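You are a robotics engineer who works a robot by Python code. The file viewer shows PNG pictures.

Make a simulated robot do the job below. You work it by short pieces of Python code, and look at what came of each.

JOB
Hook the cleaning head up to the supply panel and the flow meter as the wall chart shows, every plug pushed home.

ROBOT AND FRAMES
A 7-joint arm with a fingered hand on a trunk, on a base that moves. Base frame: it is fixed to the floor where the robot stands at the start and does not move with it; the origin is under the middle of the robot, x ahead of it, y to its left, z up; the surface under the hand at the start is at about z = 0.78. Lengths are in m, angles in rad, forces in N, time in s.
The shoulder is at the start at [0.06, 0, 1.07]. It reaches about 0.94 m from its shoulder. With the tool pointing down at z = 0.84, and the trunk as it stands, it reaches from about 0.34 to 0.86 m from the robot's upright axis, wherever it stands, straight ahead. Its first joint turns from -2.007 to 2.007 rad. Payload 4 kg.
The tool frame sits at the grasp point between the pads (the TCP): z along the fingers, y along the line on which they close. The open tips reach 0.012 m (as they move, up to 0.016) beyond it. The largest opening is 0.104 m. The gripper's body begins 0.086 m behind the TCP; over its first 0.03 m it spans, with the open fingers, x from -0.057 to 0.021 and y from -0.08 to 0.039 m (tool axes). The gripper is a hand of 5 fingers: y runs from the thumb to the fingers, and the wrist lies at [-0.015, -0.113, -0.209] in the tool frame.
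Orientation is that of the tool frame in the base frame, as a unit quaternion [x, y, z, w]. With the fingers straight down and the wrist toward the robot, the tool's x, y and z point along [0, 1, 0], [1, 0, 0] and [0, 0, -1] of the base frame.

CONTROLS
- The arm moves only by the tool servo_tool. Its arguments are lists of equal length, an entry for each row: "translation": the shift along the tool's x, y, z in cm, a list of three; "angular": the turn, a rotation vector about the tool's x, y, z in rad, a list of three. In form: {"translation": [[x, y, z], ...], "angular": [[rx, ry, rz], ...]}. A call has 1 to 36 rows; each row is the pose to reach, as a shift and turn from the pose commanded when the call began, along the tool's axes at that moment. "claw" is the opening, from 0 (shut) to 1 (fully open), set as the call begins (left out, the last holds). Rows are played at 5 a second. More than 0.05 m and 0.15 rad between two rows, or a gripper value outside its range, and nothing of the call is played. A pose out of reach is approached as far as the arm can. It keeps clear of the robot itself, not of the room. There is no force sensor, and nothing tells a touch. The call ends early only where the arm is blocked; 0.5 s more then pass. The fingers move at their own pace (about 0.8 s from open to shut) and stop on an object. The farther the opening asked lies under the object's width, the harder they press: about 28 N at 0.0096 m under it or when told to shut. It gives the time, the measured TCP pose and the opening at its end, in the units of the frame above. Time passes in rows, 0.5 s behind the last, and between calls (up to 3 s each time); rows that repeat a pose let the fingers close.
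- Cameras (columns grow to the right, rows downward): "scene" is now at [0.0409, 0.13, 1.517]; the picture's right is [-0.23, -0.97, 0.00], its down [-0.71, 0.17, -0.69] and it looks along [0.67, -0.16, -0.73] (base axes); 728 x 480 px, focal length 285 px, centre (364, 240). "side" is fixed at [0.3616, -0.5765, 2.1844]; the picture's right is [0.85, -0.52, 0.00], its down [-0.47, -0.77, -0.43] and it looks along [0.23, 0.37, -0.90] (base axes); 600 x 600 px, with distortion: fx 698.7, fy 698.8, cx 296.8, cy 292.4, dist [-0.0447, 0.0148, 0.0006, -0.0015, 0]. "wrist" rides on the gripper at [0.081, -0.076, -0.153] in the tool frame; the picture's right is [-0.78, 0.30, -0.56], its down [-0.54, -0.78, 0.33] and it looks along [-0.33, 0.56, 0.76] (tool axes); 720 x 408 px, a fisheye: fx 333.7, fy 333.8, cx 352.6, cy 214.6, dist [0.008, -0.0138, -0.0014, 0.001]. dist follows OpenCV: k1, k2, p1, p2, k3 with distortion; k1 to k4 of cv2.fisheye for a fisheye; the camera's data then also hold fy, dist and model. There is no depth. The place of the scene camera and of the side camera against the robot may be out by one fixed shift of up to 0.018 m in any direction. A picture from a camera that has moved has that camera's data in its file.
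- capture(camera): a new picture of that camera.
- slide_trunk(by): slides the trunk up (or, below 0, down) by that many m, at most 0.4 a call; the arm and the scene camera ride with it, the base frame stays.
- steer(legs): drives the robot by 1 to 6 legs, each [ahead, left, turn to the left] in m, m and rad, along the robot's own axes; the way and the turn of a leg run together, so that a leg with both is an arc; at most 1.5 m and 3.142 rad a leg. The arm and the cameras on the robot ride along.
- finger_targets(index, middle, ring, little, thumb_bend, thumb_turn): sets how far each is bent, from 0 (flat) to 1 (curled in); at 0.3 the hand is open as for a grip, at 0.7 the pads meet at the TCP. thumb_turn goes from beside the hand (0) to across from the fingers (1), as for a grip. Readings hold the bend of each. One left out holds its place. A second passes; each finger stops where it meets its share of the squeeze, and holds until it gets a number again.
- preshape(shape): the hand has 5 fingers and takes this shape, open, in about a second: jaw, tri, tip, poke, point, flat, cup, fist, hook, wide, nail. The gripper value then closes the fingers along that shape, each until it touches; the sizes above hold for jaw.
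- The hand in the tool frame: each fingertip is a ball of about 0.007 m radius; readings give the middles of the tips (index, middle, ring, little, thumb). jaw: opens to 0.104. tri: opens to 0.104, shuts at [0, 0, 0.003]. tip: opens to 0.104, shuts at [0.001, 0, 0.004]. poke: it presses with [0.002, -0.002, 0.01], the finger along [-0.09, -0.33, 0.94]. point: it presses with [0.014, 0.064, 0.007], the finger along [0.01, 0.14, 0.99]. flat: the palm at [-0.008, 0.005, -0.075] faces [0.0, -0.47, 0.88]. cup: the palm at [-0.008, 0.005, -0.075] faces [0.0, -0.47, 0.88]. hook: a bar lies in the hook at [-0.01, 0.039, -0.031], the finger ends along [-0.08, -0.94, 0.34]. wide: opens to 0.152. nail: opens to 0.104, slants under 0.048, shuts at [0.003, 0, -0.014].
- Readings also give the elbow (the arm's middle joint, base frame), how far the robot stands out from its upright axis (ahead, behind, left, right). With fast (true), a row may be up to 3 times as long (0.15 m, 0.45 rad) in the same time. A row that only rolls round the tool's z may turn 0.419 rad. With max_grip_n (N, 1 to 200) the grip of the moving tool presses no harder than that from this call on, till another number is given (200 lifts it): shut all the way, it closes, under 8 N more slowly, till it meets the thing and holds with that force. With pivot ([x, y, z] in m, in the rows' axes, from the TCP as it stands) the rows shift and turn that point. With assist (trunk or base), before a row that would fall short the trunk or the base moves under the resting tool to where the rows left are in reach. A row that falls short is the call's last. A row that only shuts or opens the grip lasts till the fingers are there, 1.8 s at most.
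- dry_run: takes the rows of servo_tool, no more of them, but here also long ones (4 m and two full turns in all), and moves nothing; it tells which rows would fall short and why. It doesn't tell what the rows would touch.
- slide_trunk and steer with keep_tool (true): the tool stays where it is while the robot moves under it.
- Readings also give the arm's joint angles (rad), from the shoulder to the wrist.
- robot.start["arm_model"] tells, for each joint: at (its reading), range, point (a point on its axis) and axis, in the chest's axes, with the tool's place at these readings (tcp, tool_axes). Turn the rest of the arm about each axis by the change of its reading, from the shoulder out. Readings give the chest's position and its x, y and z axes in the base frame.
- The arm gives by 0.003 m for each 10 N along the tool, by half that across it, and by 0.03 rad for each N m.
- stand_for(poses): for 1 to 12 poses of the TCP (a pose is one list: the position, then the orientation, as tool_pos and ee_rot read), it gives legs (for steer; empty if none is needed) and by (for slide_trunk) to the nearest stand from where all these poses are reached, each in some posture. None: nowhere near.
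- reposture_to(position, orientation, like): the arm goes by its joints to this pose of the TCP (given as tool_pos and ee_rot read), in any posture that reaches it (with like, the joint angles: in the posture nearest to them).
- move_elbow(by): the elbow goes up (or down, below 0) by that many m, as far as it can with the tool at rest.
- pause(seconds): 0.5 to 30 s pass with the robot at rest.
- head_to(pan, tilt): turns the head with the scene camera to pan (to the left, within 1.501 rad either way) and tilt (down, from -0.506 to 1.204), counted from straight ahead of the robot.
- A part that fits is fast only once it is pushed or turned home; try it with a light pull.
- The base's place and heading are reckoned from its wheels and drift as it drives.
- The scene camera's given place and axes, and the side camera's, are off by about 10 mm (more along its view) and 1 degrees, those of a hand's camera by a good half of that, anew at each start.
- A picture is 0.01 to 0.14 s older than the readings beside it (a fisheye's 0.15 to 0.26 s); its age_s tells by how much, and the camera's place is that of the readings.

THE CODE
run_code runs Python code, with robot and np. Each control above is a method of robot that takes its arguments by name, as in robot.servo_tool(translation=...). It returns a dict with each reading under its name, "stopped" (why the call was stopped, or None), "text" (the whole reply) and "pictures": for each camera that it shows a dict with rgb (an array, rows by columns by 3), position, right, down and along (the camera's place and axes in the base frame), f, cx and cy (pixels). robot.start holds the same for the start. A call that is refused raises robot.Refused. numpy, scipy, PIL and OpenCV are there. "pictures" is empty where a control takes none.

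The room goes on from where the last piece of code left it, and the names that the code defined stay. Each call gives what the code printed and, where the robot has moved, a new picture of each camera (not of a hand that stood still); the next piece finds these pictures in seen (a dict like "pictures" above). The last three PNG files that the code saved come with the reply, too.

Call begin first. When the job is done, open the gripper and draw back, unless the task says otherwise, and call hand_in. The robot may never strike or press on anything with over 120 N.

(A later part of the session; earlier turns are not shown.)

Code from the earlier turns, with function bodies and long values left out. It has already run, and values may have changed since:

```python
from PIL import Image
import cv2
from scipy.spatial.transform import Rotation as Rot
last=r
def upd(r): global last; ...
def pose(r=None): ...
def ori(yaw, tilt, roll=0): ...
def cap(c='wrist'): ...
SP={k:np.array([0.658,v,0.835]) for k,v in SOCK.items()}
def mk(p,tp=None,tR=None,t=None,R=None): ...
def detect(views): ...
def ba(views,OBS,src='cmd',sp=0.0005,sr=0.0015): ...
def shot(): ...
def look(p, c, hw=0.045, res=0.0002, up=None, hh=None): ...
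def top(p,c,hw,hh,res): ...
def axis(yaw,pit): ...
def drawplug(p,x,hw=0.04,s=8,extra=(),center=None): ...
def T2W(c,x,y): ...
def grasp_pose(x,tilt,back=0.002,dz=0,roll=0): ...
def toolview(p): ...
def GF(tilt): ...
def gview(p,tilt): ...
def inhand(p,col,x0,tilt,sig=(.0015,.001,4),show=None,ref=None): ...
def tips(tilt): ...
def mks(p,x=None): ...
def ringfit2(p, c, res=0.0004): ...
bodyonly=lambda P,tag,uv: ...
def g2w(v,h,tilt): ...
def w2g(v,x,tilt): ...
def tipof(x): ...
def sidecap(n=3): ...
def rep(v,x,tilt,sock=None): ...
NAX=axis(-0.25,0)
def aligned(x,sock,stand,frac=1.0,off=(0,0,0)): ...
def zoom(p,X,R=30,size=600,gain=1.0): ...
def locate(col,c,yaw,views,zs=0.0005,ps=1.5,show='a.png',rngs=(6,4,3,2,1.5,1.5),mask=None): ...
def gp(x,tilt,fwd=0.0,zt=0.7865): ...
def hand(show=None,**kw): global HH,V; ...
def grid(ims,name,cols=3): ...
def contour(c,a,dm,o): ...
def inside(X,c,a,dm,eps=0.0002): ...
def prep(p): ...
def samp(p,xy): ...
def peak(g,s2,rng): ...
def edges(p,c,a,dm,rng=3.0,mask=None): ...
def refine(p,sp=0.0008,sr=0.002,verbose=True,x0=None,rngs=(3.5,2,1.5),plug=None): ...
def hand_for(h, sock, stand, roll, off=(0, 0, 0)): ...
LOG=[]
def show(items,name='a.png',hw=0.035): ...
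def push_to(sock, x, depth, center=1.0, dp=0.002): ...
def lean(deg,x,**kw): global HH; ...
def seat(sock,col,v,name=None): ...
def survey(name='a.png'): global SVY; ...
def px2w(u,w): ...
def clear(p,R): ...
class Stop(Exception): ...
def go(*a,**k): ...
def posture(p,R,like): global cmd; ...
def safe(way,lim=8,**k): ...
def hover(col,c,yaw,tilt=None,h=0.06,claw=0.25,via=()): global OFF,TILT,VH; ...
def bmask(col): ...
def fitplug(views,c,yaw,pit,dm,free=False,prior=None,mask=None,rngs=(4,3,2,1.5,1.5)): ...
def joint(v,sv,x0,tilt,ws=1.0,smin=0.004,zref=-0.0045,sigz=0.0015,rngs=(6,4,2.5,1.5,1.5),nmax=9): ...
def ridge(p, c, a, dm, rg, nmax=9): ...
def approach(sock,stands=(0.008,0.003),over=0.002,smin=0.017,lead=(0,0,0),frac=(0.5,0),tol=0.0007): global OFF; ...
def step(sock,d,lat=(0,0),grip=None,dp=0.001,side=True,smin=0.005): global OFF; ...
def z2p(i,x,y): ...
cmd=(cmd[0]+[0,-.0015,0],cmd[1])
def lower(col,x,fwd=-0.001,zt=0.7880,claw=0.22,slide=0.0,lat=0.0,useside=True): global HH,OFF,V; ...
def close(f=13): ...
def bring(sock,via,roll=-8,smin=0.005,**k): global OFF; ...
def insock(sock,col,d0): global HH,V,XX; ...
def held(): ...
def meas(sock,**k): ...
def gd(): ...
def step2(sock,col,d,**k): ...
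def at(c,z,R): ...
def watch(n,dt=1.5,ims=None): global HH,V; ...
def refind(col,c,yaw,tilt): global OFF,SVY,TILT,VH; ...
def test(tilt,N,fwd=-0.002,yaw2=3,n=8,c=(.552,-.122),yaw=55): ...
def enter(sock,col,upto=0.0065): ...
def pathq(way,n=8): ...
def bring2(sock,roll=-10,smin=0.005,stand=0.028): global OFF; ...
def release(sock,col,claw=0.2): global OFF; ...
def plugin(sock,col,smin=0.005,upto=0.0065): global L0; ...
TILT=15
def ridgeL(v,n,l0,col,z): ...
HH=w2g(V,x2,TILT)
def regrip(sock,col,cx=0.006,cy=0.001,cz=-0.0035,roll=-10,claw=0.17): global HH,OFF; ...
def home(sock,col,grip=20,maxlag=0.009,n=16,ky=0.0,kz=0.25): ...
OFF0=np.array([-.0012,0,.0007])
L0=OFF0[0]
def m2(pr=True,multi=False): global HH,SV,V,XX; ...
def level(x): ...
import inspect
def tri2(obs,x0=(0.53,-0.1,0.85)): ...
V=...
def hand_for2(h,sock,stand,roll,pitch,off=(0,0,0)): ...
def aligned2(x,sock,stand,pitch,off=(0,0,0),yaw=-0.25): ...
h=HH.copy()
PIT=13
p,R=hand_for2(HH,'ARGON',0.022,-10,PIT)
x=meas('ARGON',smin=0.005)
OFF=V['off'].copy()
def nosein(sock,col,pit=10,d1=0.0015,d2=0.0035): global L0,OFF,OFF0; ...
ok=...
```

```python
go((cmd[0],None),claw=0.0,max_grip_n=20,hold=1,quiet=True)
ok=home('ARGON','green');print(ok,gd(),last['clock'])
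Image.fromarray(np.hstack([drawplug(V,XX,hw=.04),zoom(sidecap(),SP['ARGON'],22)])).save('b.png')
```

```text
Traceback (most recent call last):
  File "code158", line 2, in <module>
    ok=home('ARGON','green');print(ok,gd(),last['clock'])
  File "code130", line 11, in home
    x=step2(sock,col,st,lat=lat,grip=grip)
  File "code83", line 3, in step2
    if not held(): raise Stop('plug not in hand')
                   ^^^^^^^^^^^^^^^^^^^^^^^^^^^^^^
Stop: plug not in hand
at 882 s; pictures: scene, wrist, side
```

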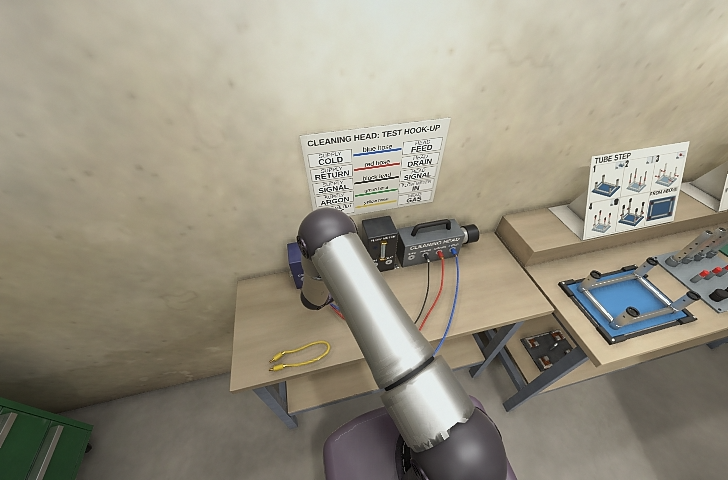

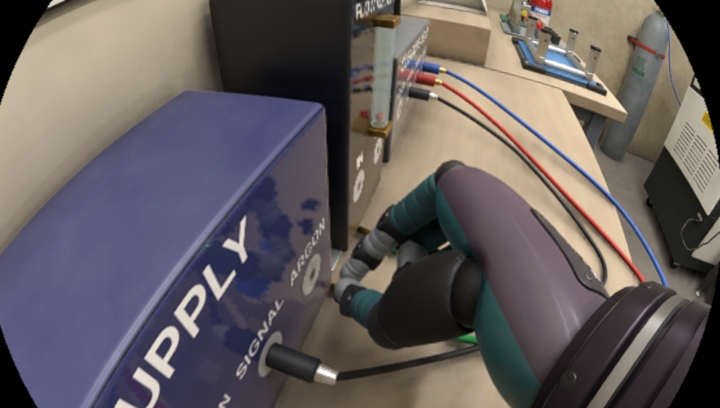

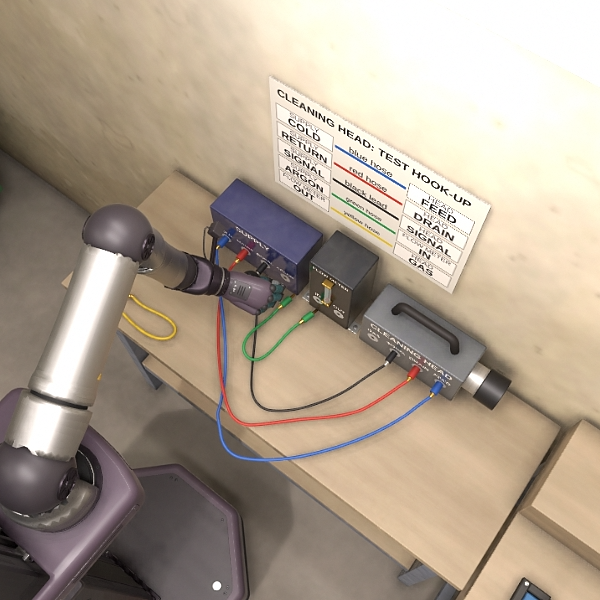

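```python
safe([(cmd[0]+[-0.03,0,0.03],None)],claw=0.2,max_grip_n=200,dp=0.02,quiet=True,lim=3)
safe([(np.array([.50,-.35,.97]),ori(20,40)),(np.array([.48,-.50,.97]),ori(55,40))],dp=0.04,hold=1)
survey('c.png')
for e in LOG:
    if len(e)<5 or e[0] not in ('HSIG','SSIG','COLD','ARGON'): continue
    s,v,sv,xx,t=e
    d=(tipof(xx)-SP[s])*1000
    if d[0]<-4: continue
    h=w2g(v,xx,40)
    print(s,t,'d',d.round(1),'ang',xx[3:5].round(1),'off',(v['off'][:3]*1000).round(1),'h',(h[:3]*1000).round(1),h[3:5].round(1))
```

```text
at [ 0.4782 -0.5001  0.9702] err mm [-1.8 -0.1  0.2] deg [ 0.15 -0.25 -0.37] gap 0.0207 q [0.785, 0.805, -0.099, 1.972, -1.25, -0.812, 1.424]
HSIG 207.8 d [-2.5  1.8  1.4] ang [1.8 0.2] off [-0.3 -1.3 -0.3] h [ 3.5  2.6 -5. ] [-1.  -2.1]
HSIG 208.6 d [-3.1 -0.6 -3.2] ang [-0.5 -6.3] off [-0.  -0.6  0. ] h [ 3.3  2.4 -5.6] [-2.1 -8.9]
HSIG 209.2 d [-3.2  0.2  0.9] ang [ 2.6 -1.8] off [-0.4 -1.7 -1.1] h [ 3.3  2.4 -5.8] [ 0.1 -3.8]
HSIG 210.3 d [1.2 0.  1.2] ang [ 3.6 -0.4] off [-1.3 -1.9 -0.2] h [ 3.5  2.2 -6.1] [ 1.  -2.3]
HSIG 210.9 d [1.8 1.4 3.1] ang [5.8 2.2] off [-1.4 -2.4  0.1] h [ 2.9  2.5 -5.2] [2.6 0.6]
HSIG 211.6 d [2.6 0.4 1. ] ang [2.8 0.4] off [-1.  -3.2  0.6] h [ 3.   2.2 -6. ] [ 0.  -1.6]
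HSIG 212.8 d [ 3.4  0.1 -0.3] ang [-0.7 -1. ] off [-1.7 -2.  -0.4] h [ 3.   2.2 -5.8] [-3.2 -3.6]
HSIG 214.0 d [4.1 0.3 1. ] ang [1.7 3.5] off [-2.7 -1.8 -0.5] h [ 2.7  1.5 -6.5] [-1.5  1.3]
HSIG 214.9 d [ 6.  -0.6 -0.9] ang [-1.6 -3.4] off [-2.6 -2.  -0.2] h [ 2.5  1.9 -5.7] [-3.7 -6.1]
HSIG 215.9 d [ 7.5 -0.  -0.4] ang [0.6 0.1] off [-3.3 -1.8 -0.1] h [ 2.7  1.6 -6.6] [-2.1 -2.3]
HSIG 216.6 d [7.5 1.4 2.3] ang [2.3 2. ] off [-4.4 -2.   0.2] h [ 1.8  2.2 -4.9] [-0.8 -0.1]
HSIG 217.3 d [7.8 2.2 3.1] ang [4.6 3.8] off [-5.4 -2.3  0.3] h [ 1.3  2.3 -5.1] [1.3 2.1]
HSIG 217.9 d [8.4 1.  1.2] ang [ 2.3 -0.1] off [-6.8 -2.1  0.6] h [ 1.2  2.  -5.5] [-0.3 -2.1]
HSIG 218.6 d [8.6 2.8 3. ] ang [6.4 4.5] off [-7.9 -1.9  0.7] h [ 0.7  1.8 -5.9] [3.  3.1]
HSIG 219.4 d [13.1  2.1  3.1] ang [2.7 2.4] off [-6.1 -2.   0.7] h [ 1.2  2.7 -4.7] [-0.3  0.4]
HSIG 220.7 d [13.1  2.6  4.1] ang [3.6 4.5] off [ 0.4 -2.   0.4] h [ 2.9  2.6 -4.5] [0.1 2.6]
SSIG 300.2 d [-3.3  0.2 -0.6] ang [-1.7 -1.4] off [-1.3 -0.2 -0.1] h [ 3.8  1.  -4.7] [-1.9 -2.2]
SSIG 301.0 d [ 1.4  0.2 -0.2] ang [-1.2 -2.5] off [-1.8 -0.1  0.4] h [ 3.7  0.8 -4.9] [-1.2 -3.3]
SSIG 302.3 d [ 3.4 -0.3 -0.2] ang [ 2.6 -3.1] off [-0.8 -1.5  0.6] h [ 3.5  0.4 -4.4] [ 2.7 -3.4]
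SSIG 303.5 d [4.1 0.3 0.4] ang [ 2.7 -2.9] off [-2.  -1.6  1.1] h [ 3.6  0.2 -3.8] [ 2.8 -3.1]
SSIG 304.5 d [ 2.7  6.5 11. ] ang [10.9 26.4] off [-1.2  0.4  1.5] h [ 2.4  1.  -5.7] [ 6.4 26.9]
SSIG 305.2 d [ 2.5  6.4 11.2] ang [12.6 28.1] off [-2.   0.8  1.2] h [ 2.3  0.7 -6.3] [ 7.7 28.8]
SSIG 305.9 d [ 2.3  7.2 12.1] ang [15.1 29.9] off [-2.7  1.1  0.6] h [ 2.1  0.9 -6.2] [ 9.9 31. ]
SSIG 305.9 d [ 6.5 -0.3  0. ] ang [-3.9  1.5] off [-2.7  1.1  0.7] h [ 2.1  1.1 -5.9] [-4.5  0.2]
SSIG 306.9 d [ 7.3 -0.4  0. ] ang [-2.1 -0.3] off [-3.3  0.9  1.1] h [ 1.6  1.1 -5.8] [-2.5 -1.4]
SSIG 307.6 d [ 7.8 -0.3  0.1] ang [-1.2  0.3] off [-4.5  1.   1.4] h [ 1.2  0.8 -6.3] [-1.7 -0.7]
SSIG 308.3 d [ 8.4 -0.3  0.1] ang [-0.9  0.1] off [-5.6  1.   1.6] h [ 0.9  0.6 -6.5] [-1.3 -0.8]
SSIG 309.0 d [ 8.7 -0.3  0.1] ang [-0.5 -0.2] off [-6.9  1.   2. ] h [ 0.5  0.6 -6.7] [-1. -1.]
SSIG 309.8 d [11.7 -0.1  0.1] ang [ 0.7 -0.3] off [-5.8  0.8  2.3] h [ 0.4  0.4 -7. ] [ 0.3 -0.9]
SSIG 310.5 d [13.2 -0.2  0.1] ang [-0.2  0.1] off [-6.3  0.9  2.2] h [ 0.3  0.6 -7. ] [-0.6 -0.6]
SSIG 311.4 d [13.5 -0.1  0.1] ang [ 0. -0.] off [-7.4  1.1  2.4] h [ 0.3  0.5 -7.3] [-0.4 -0.6]
SSIG 312.8 d [13.3 -0.3  0.1] ang [-0.2 -0.1] off [1.8 0.8 3.8] h [ 0.3  0.9 -8.5] [-0.6 -0.9]
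COLD 702.0 d [ 2.4 -0.1 -0.2] ang [-2.4 -0.7] off [-2.2  0.3  1.3] h [ 6.2  1.8 -4.1] [3.4 2.3]
COLD 702.0 d [ 2.4 -0.2  0.1] ang [-2.4  0.1] off [-2.2  0.3  1.2] h [ 6.2  1.7 -4.2] [3.2 3.2]
COLD 702.7 d [ 3.7 -0.3  0.1] ang [-3.3  0.6] off [-1.9  0.9  0.5] h [ 5.7  1.9 -3.7] [2.3 3.4]
COLD 703.6 d [ 4.9 -0.1  0.1] ang [-0.5  0.4] off [-2.3  0.2  1.1] h [ 4.8  1.9 -4.4] [5.1 3.7]
COLD 703.6 d [ 5.  -0.2  0. ] ang [-0.7 -0. ] off [-2.3  0.2  1.2] h [ 4.8  1.9 -4.3] [5.  3.2]
COLD 704.5 d [ 5.5 -0.1  0.1] ang [ 0.3 -0.7] off [-3.2  0.6  2.1] h [ 4.3  1.2 -4.8] [6.1 2.7]
COLD 705.4 d [ 6.7 -0.   0.1] ang [0.5 0.5] off [-3.9  0.5  1.8] h [ 4.3  1.1 -4.5] [6.2 4. ]
COLD 706.3 d [ 9.5 -0.5  0.1] ang [-2.1 -0.4] off [-3.6  1.   2.4] h [ 4.7  1.3 -4.5] [3.6 2.6]
COLD 707.2 d [10.1 -0.3  0.2] ang [-1.3  0.8] off [-4.7  1.3  2.5] h [ 4.5  0.8 -5. ] [4.3 4. ]
COLD 708.2 d [10.  -0.6 -0. ] ang [-2.6 -0.6] off [-6.3  1.7  3.3] h [ 4.   0.9 -4.7] [3.2 2.4]
COLD 709.1 d [10.3 -0.3 -0. ] ang [-1.9  0. ] off [-7.8  1.8  3.4] h [ 3.8  0.6 -4.9] [3.9 3.1]
COLD 710.1 d [10.4 -0.3  0. ] ang [-1.5 -0. ] off [-9.4  2.   3.9] h [ 3.6  0.2 -5. ] [4.3 3.2]
COLD 710.9 d [10.6 -0.3  0. ] ang [-1.4  0.2] off [-9.8  1.9  4.6] h [ 2.2  0.2 -5.3] [4.5 3.4]
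COLD 711.8 d [10.7 -0.1  0. ] ang [-0.9  0.5] off [-10.5   2.    5.2] h [ 1.1 -0.1 -5.6] [5.  3.8]
COLD 712.7 d [10.7 -0.3 -0. ] ang [-1.5 -0.4] off [-11.7   2.3   6.3] h [ 0.2 -0.3 -5.8] [4.6 2.9]
COLD 713.6 d [10.6 -0.5 -0.2] ang [-2.6 -1.4] off [-12.5   2.4   6.8] h [-1.1 -0.3 -5.3] [3.8 1.6]
COLD 714.6 d [10.6 -0.3 -0.2] ang [-2.3 -1.2] off [-12.7   3.1   7.5] h [-2.8 -1.  -5.9] [4.1 2. ]
COLD 715.5 d [10.8 -0.2 -0.2] ang [-1.7 -0.8] off [-13.7   2.9   7.7] h [-3.6 -1.2 -5.7] [4.7 2.4]
COLD 717.0 d [11.1 -0.3 -0. ] ang [-1.  -0.4] off [-2.  -0.3  1.4] h [-1.7 -0.7 -6. ] [5.1 2.9]
COLD 718.7 d [11.3 -0.2  0.1] ang [-0.5 -0. ] off [-0.4 -0.8  0.3] h [-3.2 -0.8 -5.1] [5.3 3.2]
COLD 719.9 d [11.2 -0.2  0.1] ang [-0.5  0.1] off [-0.4 -0.2  0.7] h [ 6.1  0.5 -3.8] [0.3 2. ]
COLD 721.7 d [11.3 -0.2 -0. ] ang [-1.2  0.1] off [-1.2 -0.6  1.3] h [ 7.   1.3 -4.2] [-0.6  1.8]
COLD 722.6 d [11.2 -0.6  0.1] ang [-2.5  0.4] off [-2.7  0.6  1.2] h [ 6.4  0.9 -4.6] [-2.   1.9]
COLD 723.6 d [11.2 -0.3  0.1] ang [-1.2  0.6] off [-4.3  0.2  1.5] h [ 6.   0.6 -5. ] [-0.7  2.4]
COLD 724.6 d [11.4 -0.5  0.1] ang [-2.1 -0. ] off [-5.5  0.5  2.1] h [ 5.4  0.4 -5.2] [-1.4  1.6]
COLD 725.5 d [12.2 -0.5  0.1] ang [-1.5  0.4] off [-6.7  0.2  2.1] h [ 5.5  0.1 -5.4] [-0.9  2. ]
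COLD 726.4 d [12.5 -0.6  0.1] ang [-2.2 -0. ] off [-8.4  0.6  2.8] h [ 5.5 -0.2 -5.8] [-1.5  1.6]
COLD 727.4 d [14.5 -0.6  0.1] ang [-2.7  0.3] off [-8.7  0.9  3.1] h [ 5.8 -0.5 -6.3] [-2.   1.8]
COLD 728.3 d [17.3 -0.9  0.1] ang [-3.   0.2] off [-7.7  0.2  3.2] h [ 5.6 -0.5 -6.7] [-2.2  1.7]
COLD 729.0 d [17.  -0.9  0.1] ang [-2.9  0.1] off [-8.7  0.3  2.9] h [ 5.1 -0.8 -6.9] [-2.   1.6]
COLD 730.3 d [17.1 -0.9  0.1] ang [-2.9  0.2] off [-0.2 -0.   2.6] h [ 6.2 -0.5 -6.5] [-2.2  1.6]
ARGON 874.9 d [-2.7 -1.   0.8] ang [-1.  11.4] off [-0.9 -0.1  0.7] h [ 3.9  0.6 -3.4] [-1.8  2.8]
ARGON 876.0 d [-2.9  0.1  0.2] ang [-1.4 10.7] off [-0.8 -0.1  0.7] h [ 3.9  0.7 -2.9] [-2.1  2. ]
ARGON 878.5 d [ 1.8 -0.  -0.3] ang [-0.1  1.8] off [-1.5 -0.4 -0.3] h [ 3.2  0.9 -2.9] [-2.   3.8]
ARGON 878.5 d [ 1.8 -0.  -0. ] ang [-0.6  1.5] off [-1.5 -0.3 -0.2] h [ 3.1  1.  -2.5] [-2.4  3.4]
ARGON 879.2 d [ 2.3 -0.2  0.1] ang [-1.9  0.5] off [-1.6  0.2  0.3] h [ 2.2  1.2 -2.9] [-3.6  2.3]
ARGON 880.5 d [ 2.2 -0.  -0. ] ang [-1.8  1.4] off [-1.8  0.5  0.9] h [ 0.9  1.5 -4.1] [-3.6  3.2]
ARGON 881.6 d [ 1.7 -0.  -0. ] ang [-3.9  0.4] off [-0.9  0.2  0.7] h [-0.5  2.8 -3.3] [-5.6  1.8]
at 887 s; pictures: scene, wrist, side, c.png
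```

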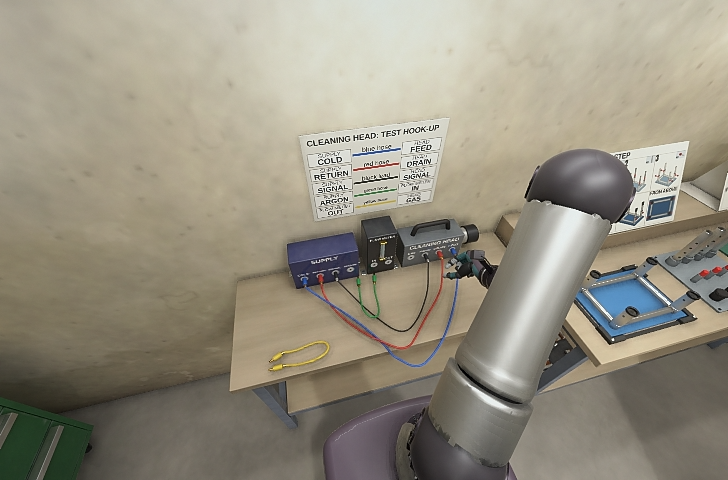

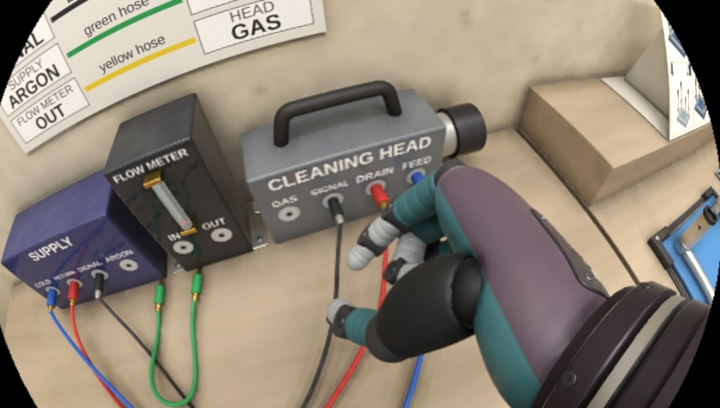

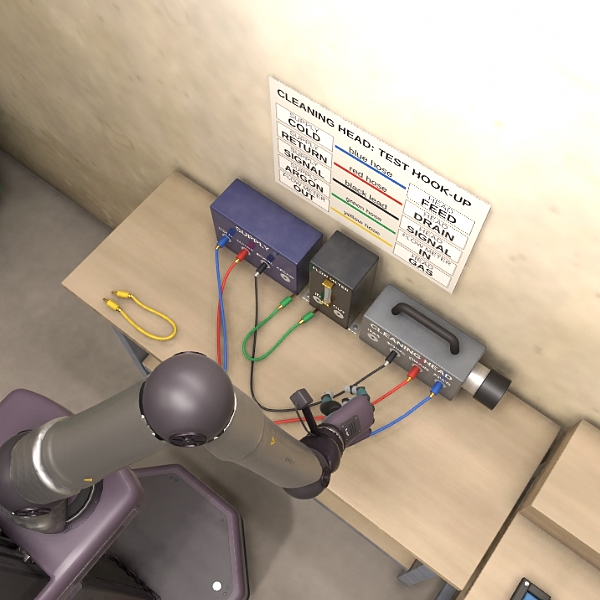

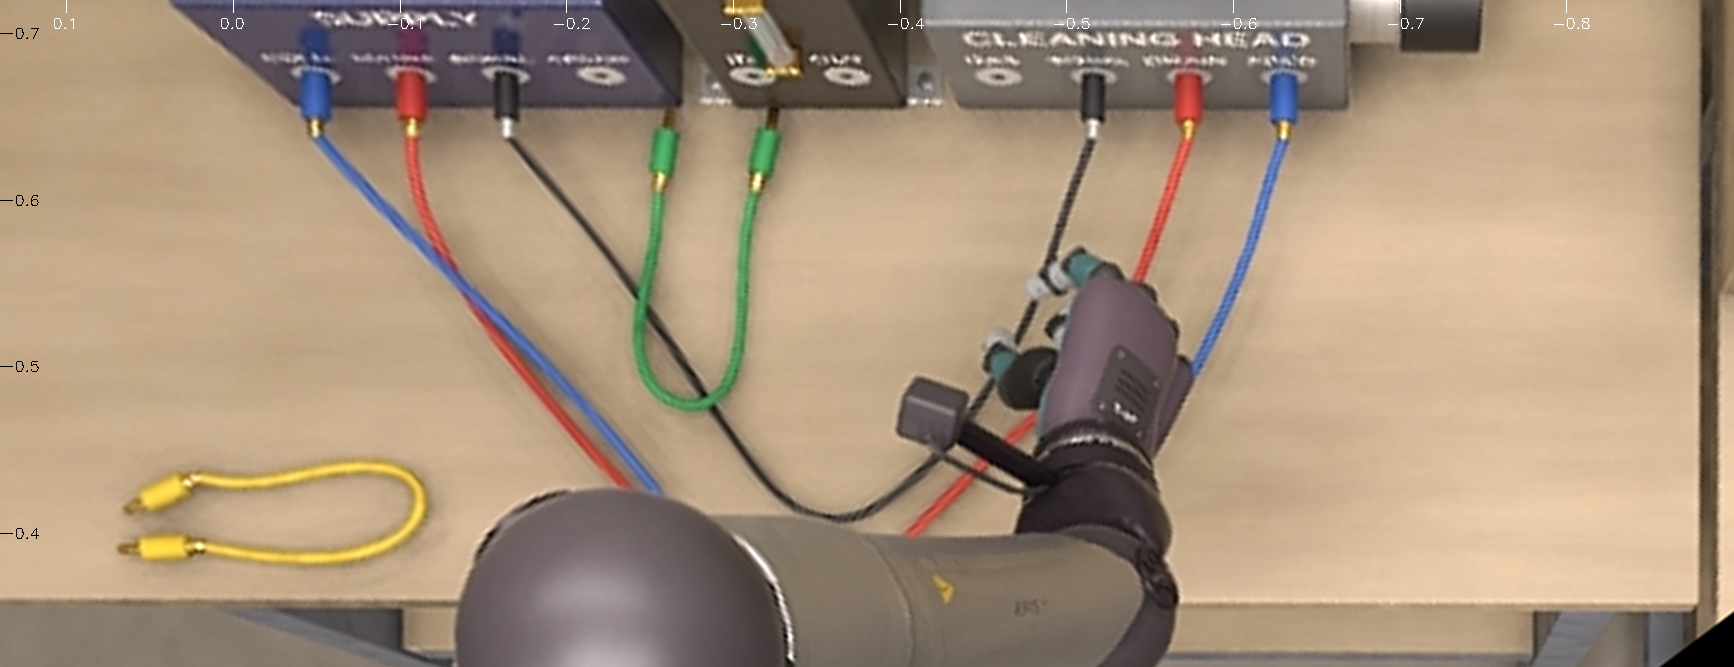

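```python
ims=[]
for e in LOG[-6:]:
    s,v,sv,xx,t=e
    im=zoom(v,v['ep']+[0.003,0,-.003],50,500,gain=1.3).copy();cv2.putText(im,str(t),(10,30),0,1,(255,255,255),2);ims.append(im)
Image.fromarray(np.vstack([np.hstack(ims[:3]),np.hstack(ims[3:])])).save('a.png')
```

```text
at 887 s; pictures: a.png
```

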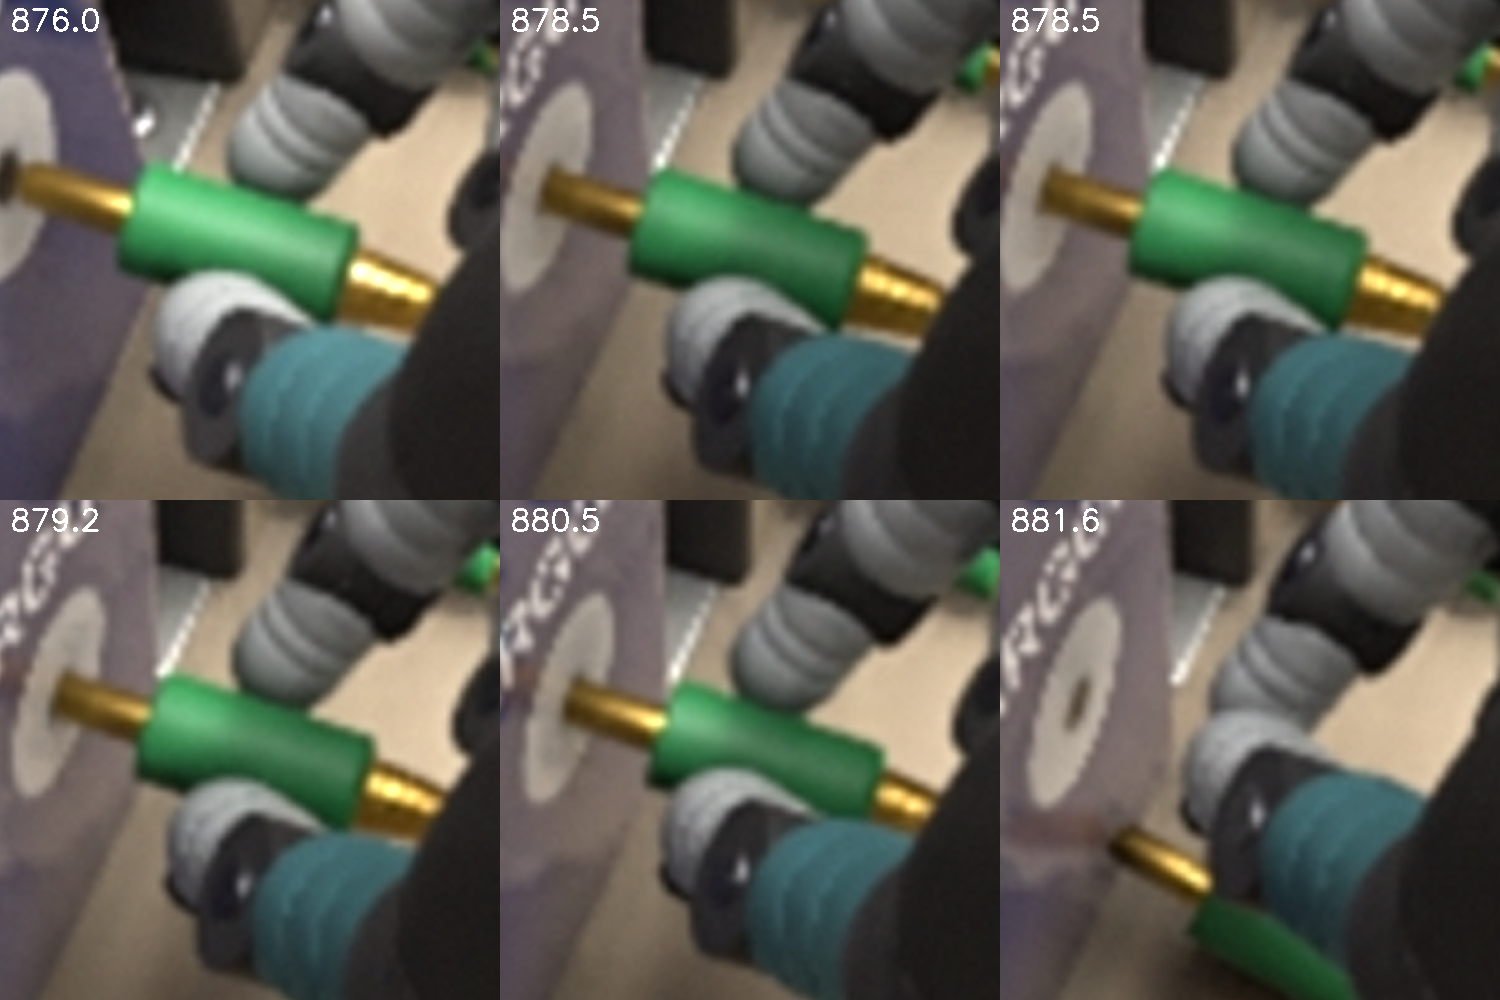

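```python
x=hover('green',(0.629,-0.258),-5,tilt=40,via=[(np.array([.50,-.35,.95]),ori(20,40))],claw=0.18)
x=lower('green',x,fwd=-0.003,zt=0.7875,claw=0.17)
print(cmd[0],pose()[0],np.array(last['fingertips']).round(4))
Image.fromarray(np.hstack([zoom(V,V['ep']+[0,0,-.003],70,600,gain=1.2),zoom(sidecap(),V['ep'],35,600)])).save('a.png')
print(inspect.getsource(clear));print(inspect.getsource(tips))
```

```text
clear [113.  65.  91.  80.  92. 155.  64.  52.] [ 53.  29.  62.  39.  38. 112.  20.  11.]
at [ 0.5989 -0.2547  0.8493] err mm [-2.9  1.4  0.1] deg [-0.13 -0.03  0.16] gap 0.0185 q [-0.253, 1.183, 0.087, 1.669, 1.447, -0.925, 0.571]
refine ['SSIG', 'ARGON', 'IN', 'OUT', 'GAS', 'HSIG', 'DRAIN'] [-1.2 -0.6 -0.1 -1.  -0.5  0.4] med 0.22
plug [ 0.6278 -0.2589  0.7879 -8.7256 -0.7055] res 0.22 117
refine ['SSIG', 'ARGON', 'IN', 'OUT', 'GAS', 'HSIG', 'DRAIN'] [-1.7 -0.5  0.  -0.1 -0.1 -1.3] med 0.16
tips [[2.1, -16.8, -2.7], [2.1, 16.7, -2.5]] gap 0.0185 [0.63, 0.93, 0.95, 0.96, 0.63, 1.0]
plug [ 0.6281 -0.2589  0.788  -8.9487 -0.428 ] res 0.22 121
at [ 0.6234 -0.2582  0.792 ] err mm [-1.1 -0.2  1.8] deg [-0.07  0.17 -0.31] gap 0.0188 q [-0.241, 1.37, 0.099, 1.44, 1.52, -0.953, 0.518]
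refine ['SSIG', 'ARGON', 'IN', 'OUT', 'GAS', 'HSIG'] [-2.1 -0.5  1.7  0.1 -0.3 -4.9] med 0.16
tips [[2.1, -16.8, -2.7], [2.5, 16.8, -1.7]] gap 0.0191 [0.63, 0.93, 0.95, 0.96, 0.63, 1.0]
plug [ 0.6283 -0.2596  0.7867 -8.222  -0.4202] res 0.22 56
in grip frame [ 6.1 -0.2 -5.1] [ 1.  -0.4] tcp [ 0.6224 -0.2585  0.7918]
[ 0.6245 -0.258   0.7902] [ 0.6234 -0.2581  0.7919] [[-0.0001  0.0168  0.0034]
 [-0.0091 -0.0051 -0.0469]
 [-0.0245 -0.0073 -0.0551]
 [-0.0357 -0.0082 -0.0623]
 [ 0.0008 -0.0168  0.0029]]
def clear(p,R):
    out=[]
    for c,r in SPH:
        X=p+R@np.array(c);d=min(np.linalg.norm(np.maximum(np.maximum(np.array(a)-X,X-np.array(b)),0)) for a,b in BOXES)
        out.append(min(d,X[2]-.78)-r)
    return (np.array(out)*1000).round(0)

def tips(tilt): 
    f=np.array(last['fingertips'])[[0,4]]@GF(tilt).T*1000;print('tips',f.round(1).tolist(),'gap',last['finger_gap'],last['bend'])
at 895 s; pictures: scene, wrist, side, a.png
```

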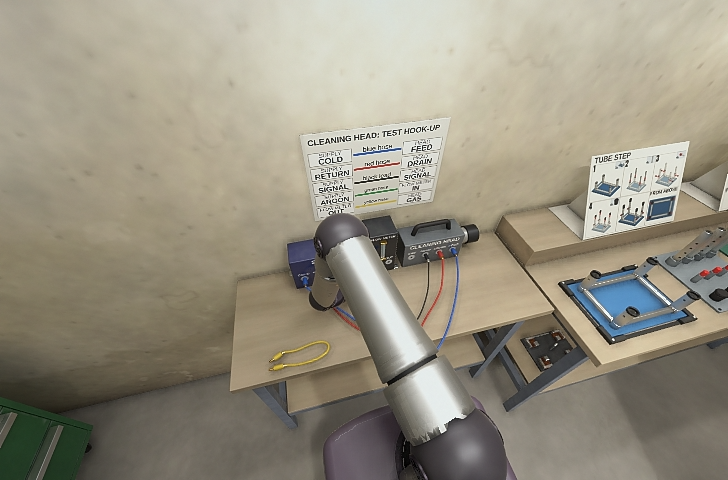

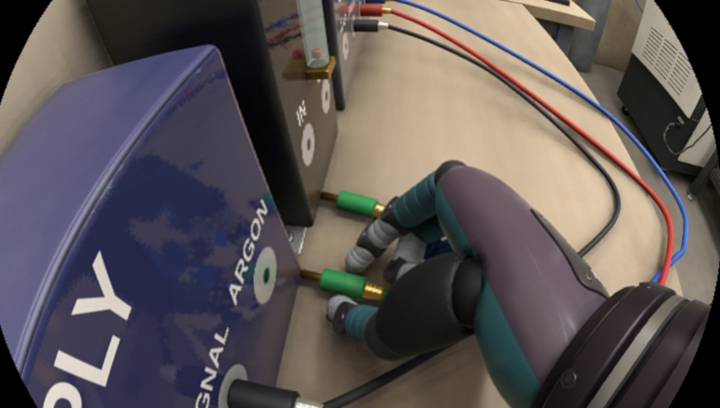

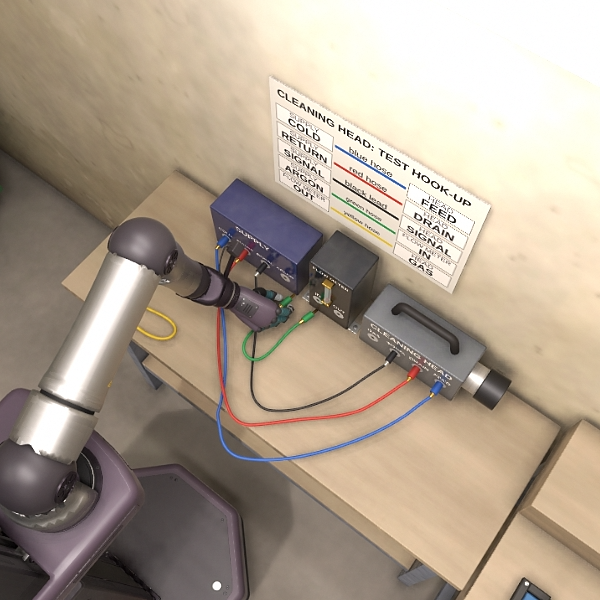

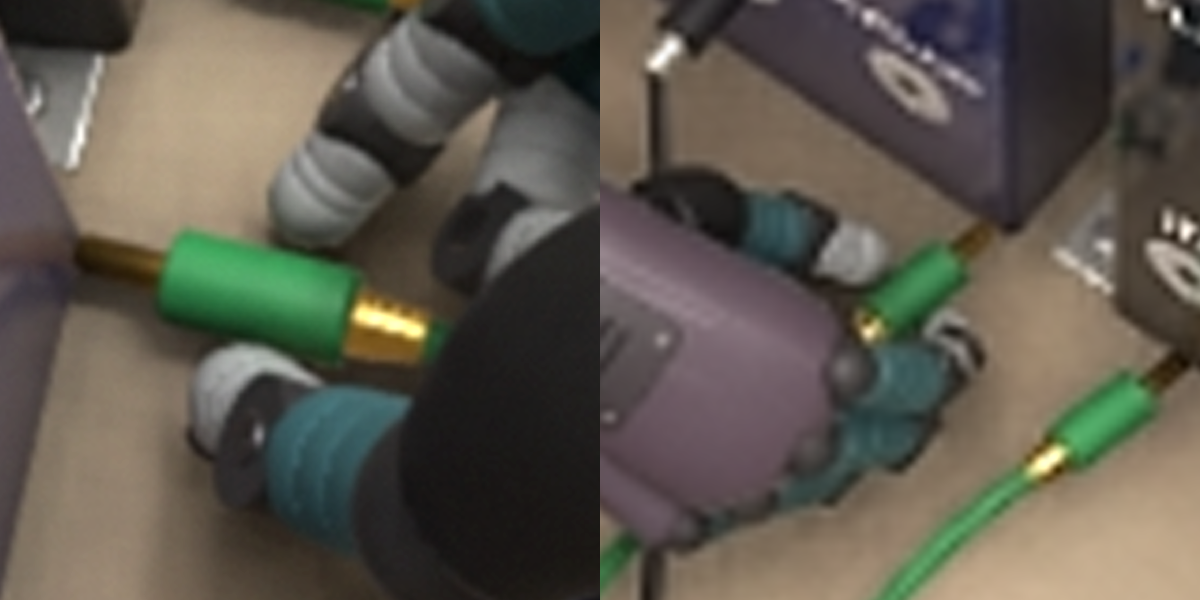

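```python
z0=pose()[0][2]
go((cmd[0]+[0,0,.001],None),quiet=True,hold=1)
close(8)
go([(np.array([0.585,-0.275,z0+.008]),ori(-5,40)),(np.array([0.585,-0.275,z0+.003]),ori(-5,40))],dp=0.012,hold=1,quiet=True)
ims=[]
def w1(tag):
    print(tag,end=' ');watch(1,ims=ims);im=ims[-1].copy();cv2.putText(im,tag,(10,30),0,1,(255,255,255),2);ims[-1]=im
w1('lifted')
go((np.array([0.585,-0.275,z0-.005]),None),dp=0.003,hold=2,quiet=True);print(pose()[0][2]-z0)
w1('pressed')
go((np.array([0.585,-0.275,z0+.003]),None),dp=0.003,hold=1,quiet=True)
w1('lifted2')
for f in (12,16,20):
    if not held(): break
    go((cmd[0],None),claw=0.0,max_grip_n=f,hold=6,quiet=True)
    w1('%d N'%f)
while len(ims)%3: ims.append(np.zeros_like(ims[0]))
Image.fromarray(np.vstack([np.hstack(ims[i:i+3]) for i in range(0,len(ims),3)])).save('a.png')
```

```text
tips [[3.7, -12.0, -3.3], [2.9, 11.6, -2.5]] gap 0.0057 [0.65, 0.99, 1.0, 1.0, 0.68, 1.0]
lifted 900.1 gd 24.6 c [ 4.8  0.1 -5.6] [ 2.  -1.5] z@y0 -5.9 tips [[3.7, -11.8, -2.5], [2.2, 12.7, -1.7]]
0.0010000000000000009
pressed 902.0 gd 22.3 c [ 4.9  1.1 -3. ] [ 0.3 -1.5] z@y0 -5.6 tips [[3.0, -10.6, -2.3], [4.2, 11.6, -1.0]]
lifted2 904.0 gd 23.4 c [ 4.9  0.5 -5.8] [2.8 0.5] z@y0 -6.9 tips [[3.0, -10.6, -2.3], [2.7, 12.8, -2.7]]
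12 N 906.1 gd 22.7 c [ 4.7  0.5 -4.9] [ 0.6 -0.3] z@y0 -6.1 tips [[3.0, -10.6, -2.3], [2.6, 12.1, -1.7]]
16 N 908.2 gd 21.3 c [ 5.5 -0.6 -6.5] [-0.5 -0. ] z@y0 -5.2 tips [[3.0, -10.6, -2.3], [2.0, 10.7, -1.8]]
20 N 910.4 gd 21.3 c [ 4.9  0.4 -6.1] [ 1.3 -1.1] z@y0 -7.0 tips [[3.0, -10.6, -2.3], [2.0, 10.7, -1.8]]
at 910 s; pictures: scene, wrist, side, a.png
```

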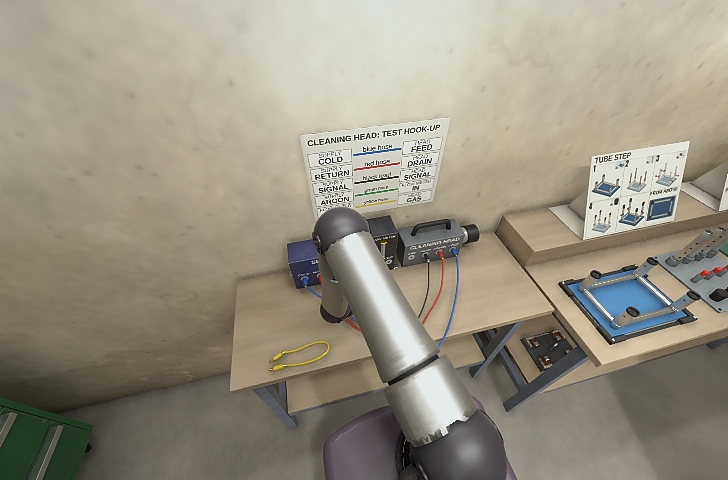

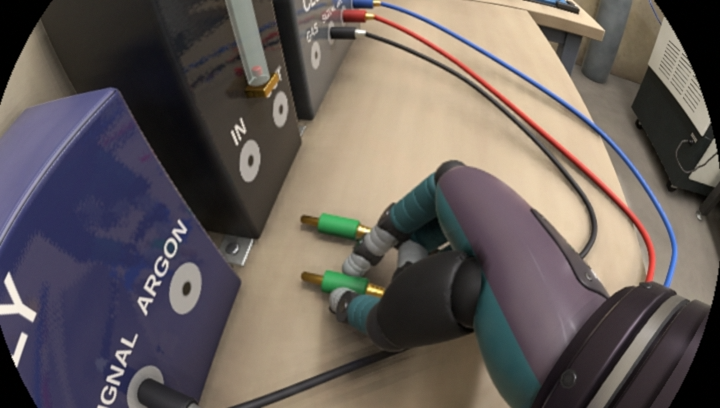

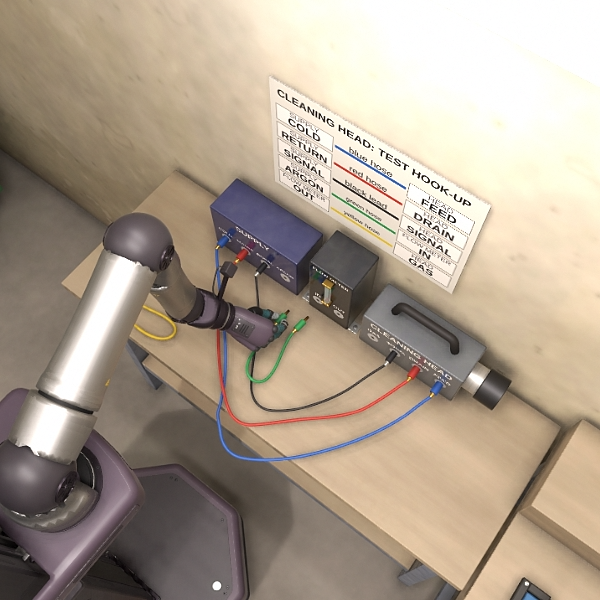

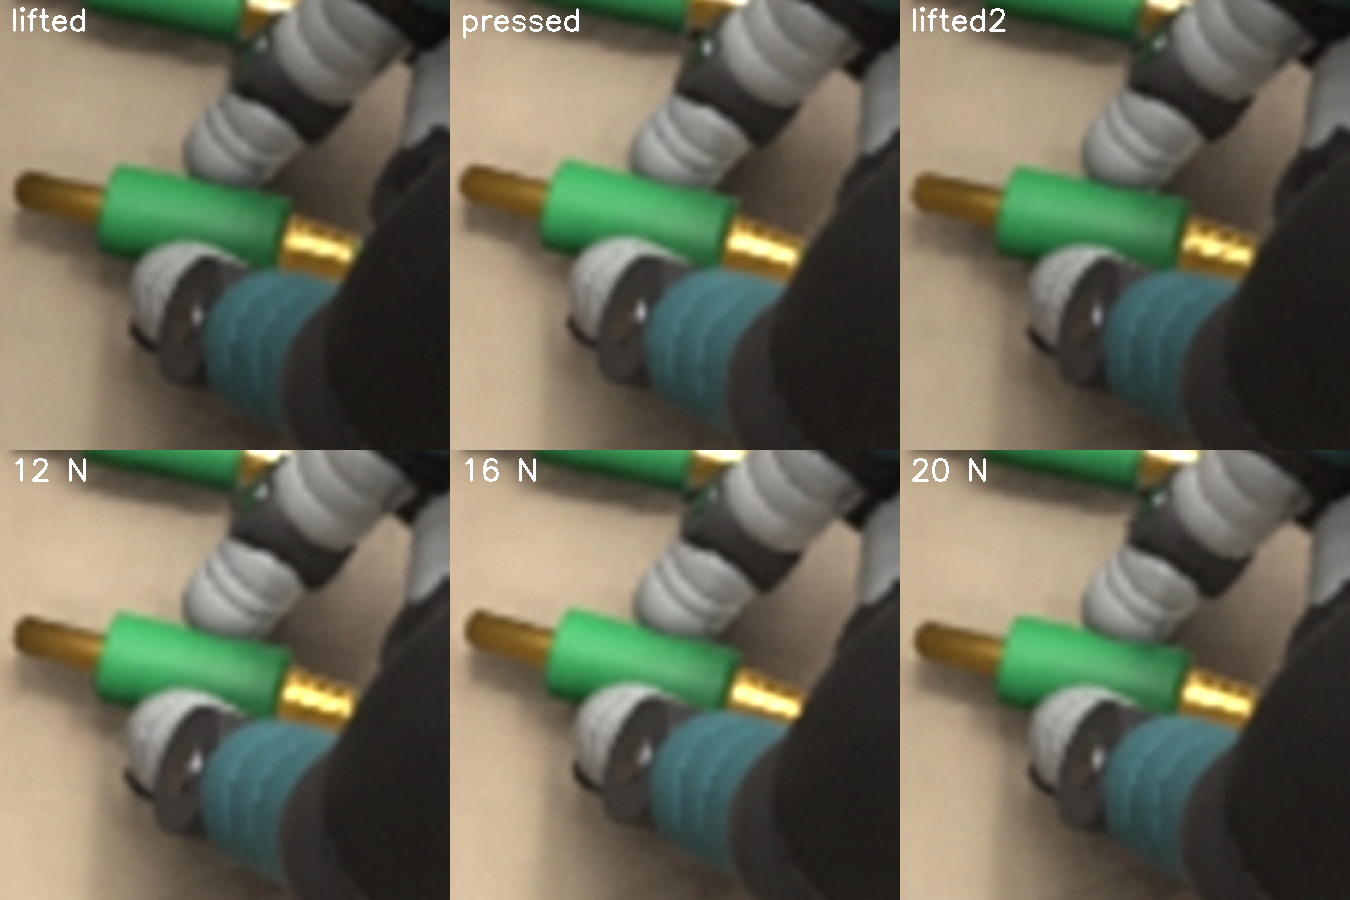

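```python
ims=[]
go((cmd[0]+[0,0,.004],None),dp=0.003,hold=3,quiet=True);w1('20N +4')
go((np.array([0.585,-0.275,z0+.001]),None),dp=0.003,hold=1,quiet=True)
go((cmd[0],None),claw=0.2,max_grip_n=200,hold=3,quiet=True)
safe((np.array([0.55,-0.275,0.87]),ori(-5,30)),dp=0.02,hold=1,quiet=True)
upd(robot.preshape(shape='nail'))
for c in (0.3,0.22,0.125,0.0):
    go((cmd[0],None),claw=c,max_grip_n=200 if c>0 else 5,hold=4,quiet=True)
    print(c,last['finger_gap'],last['bend'],(np.array(last['fingertips'])*1000).round(1).tolist())
    v=mk(cap());im=zoom(v,pose()[0]+cmd[1]@[0,0,-.008],75,450,gain=1.2).copy();cv2.putText(im,str(c),(10,30),0,1,(255,255,255),2);ims.append(im)
ims.append(zoom(sidecap(),pose()[0],35,450))
Image.fromarray(np.vstack([np.hstack(ims[i:i+3]) for i in range(0,len(ims),3)])).save('a.png')
```

```text
20N +4 912.1 gd 21.3 c [ 4.7  0.7 -5.4] [ 1.2 -0.7] z@y0 -6.9 tips [[3.0, -10.6, -2.3], [2.0, 10.7, -1.8]]
0.3 0.0302 [0.7, 0.93, 0.95, 0.96, 0.5, 1.0] [[1.8, 23.3, -14.5], [-9.2, -4.5, -46.7], [-25.3, -7.0, -55.1], [-35.9, -7.3, -62.3], [1.9, -23.5, -14.6]]
0.22 0.0226 [0.72, 0.93, 0.95, 0.96, 0.5, 1.0] [[2.5, 19.3, -13.7], [-9.2, -4.5, -46.7], [-25.3, -7.0, -55.1], [-36.9, -8.7, -62.0], [1.5, -19.2, -15.0]]
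0.125 0.0126 [0.73, 0.93, 0.95, 0.96, 0.5, 1.0] [[2.9, 13.4, -12.7], [-7.8, -4.4, -46.7], [-25.3, -7.0, -55.1], [-35.8, -8.8, -61.2], [1.8, -15.7, -14.5]]
0.0 0.0001 [0.76, 0.98, 0.99, 1.0, 0.5, 1.0] [[3.4, 4.5, -14.1], [-7.3, -3.4, -53.6], [-24.5, -6.6, -63.0], [-36.1, -7.5, -67.2], [2.5, -6.3, -15.3]]
at 925 s; pictures: scene, wrist, side, a.png
```

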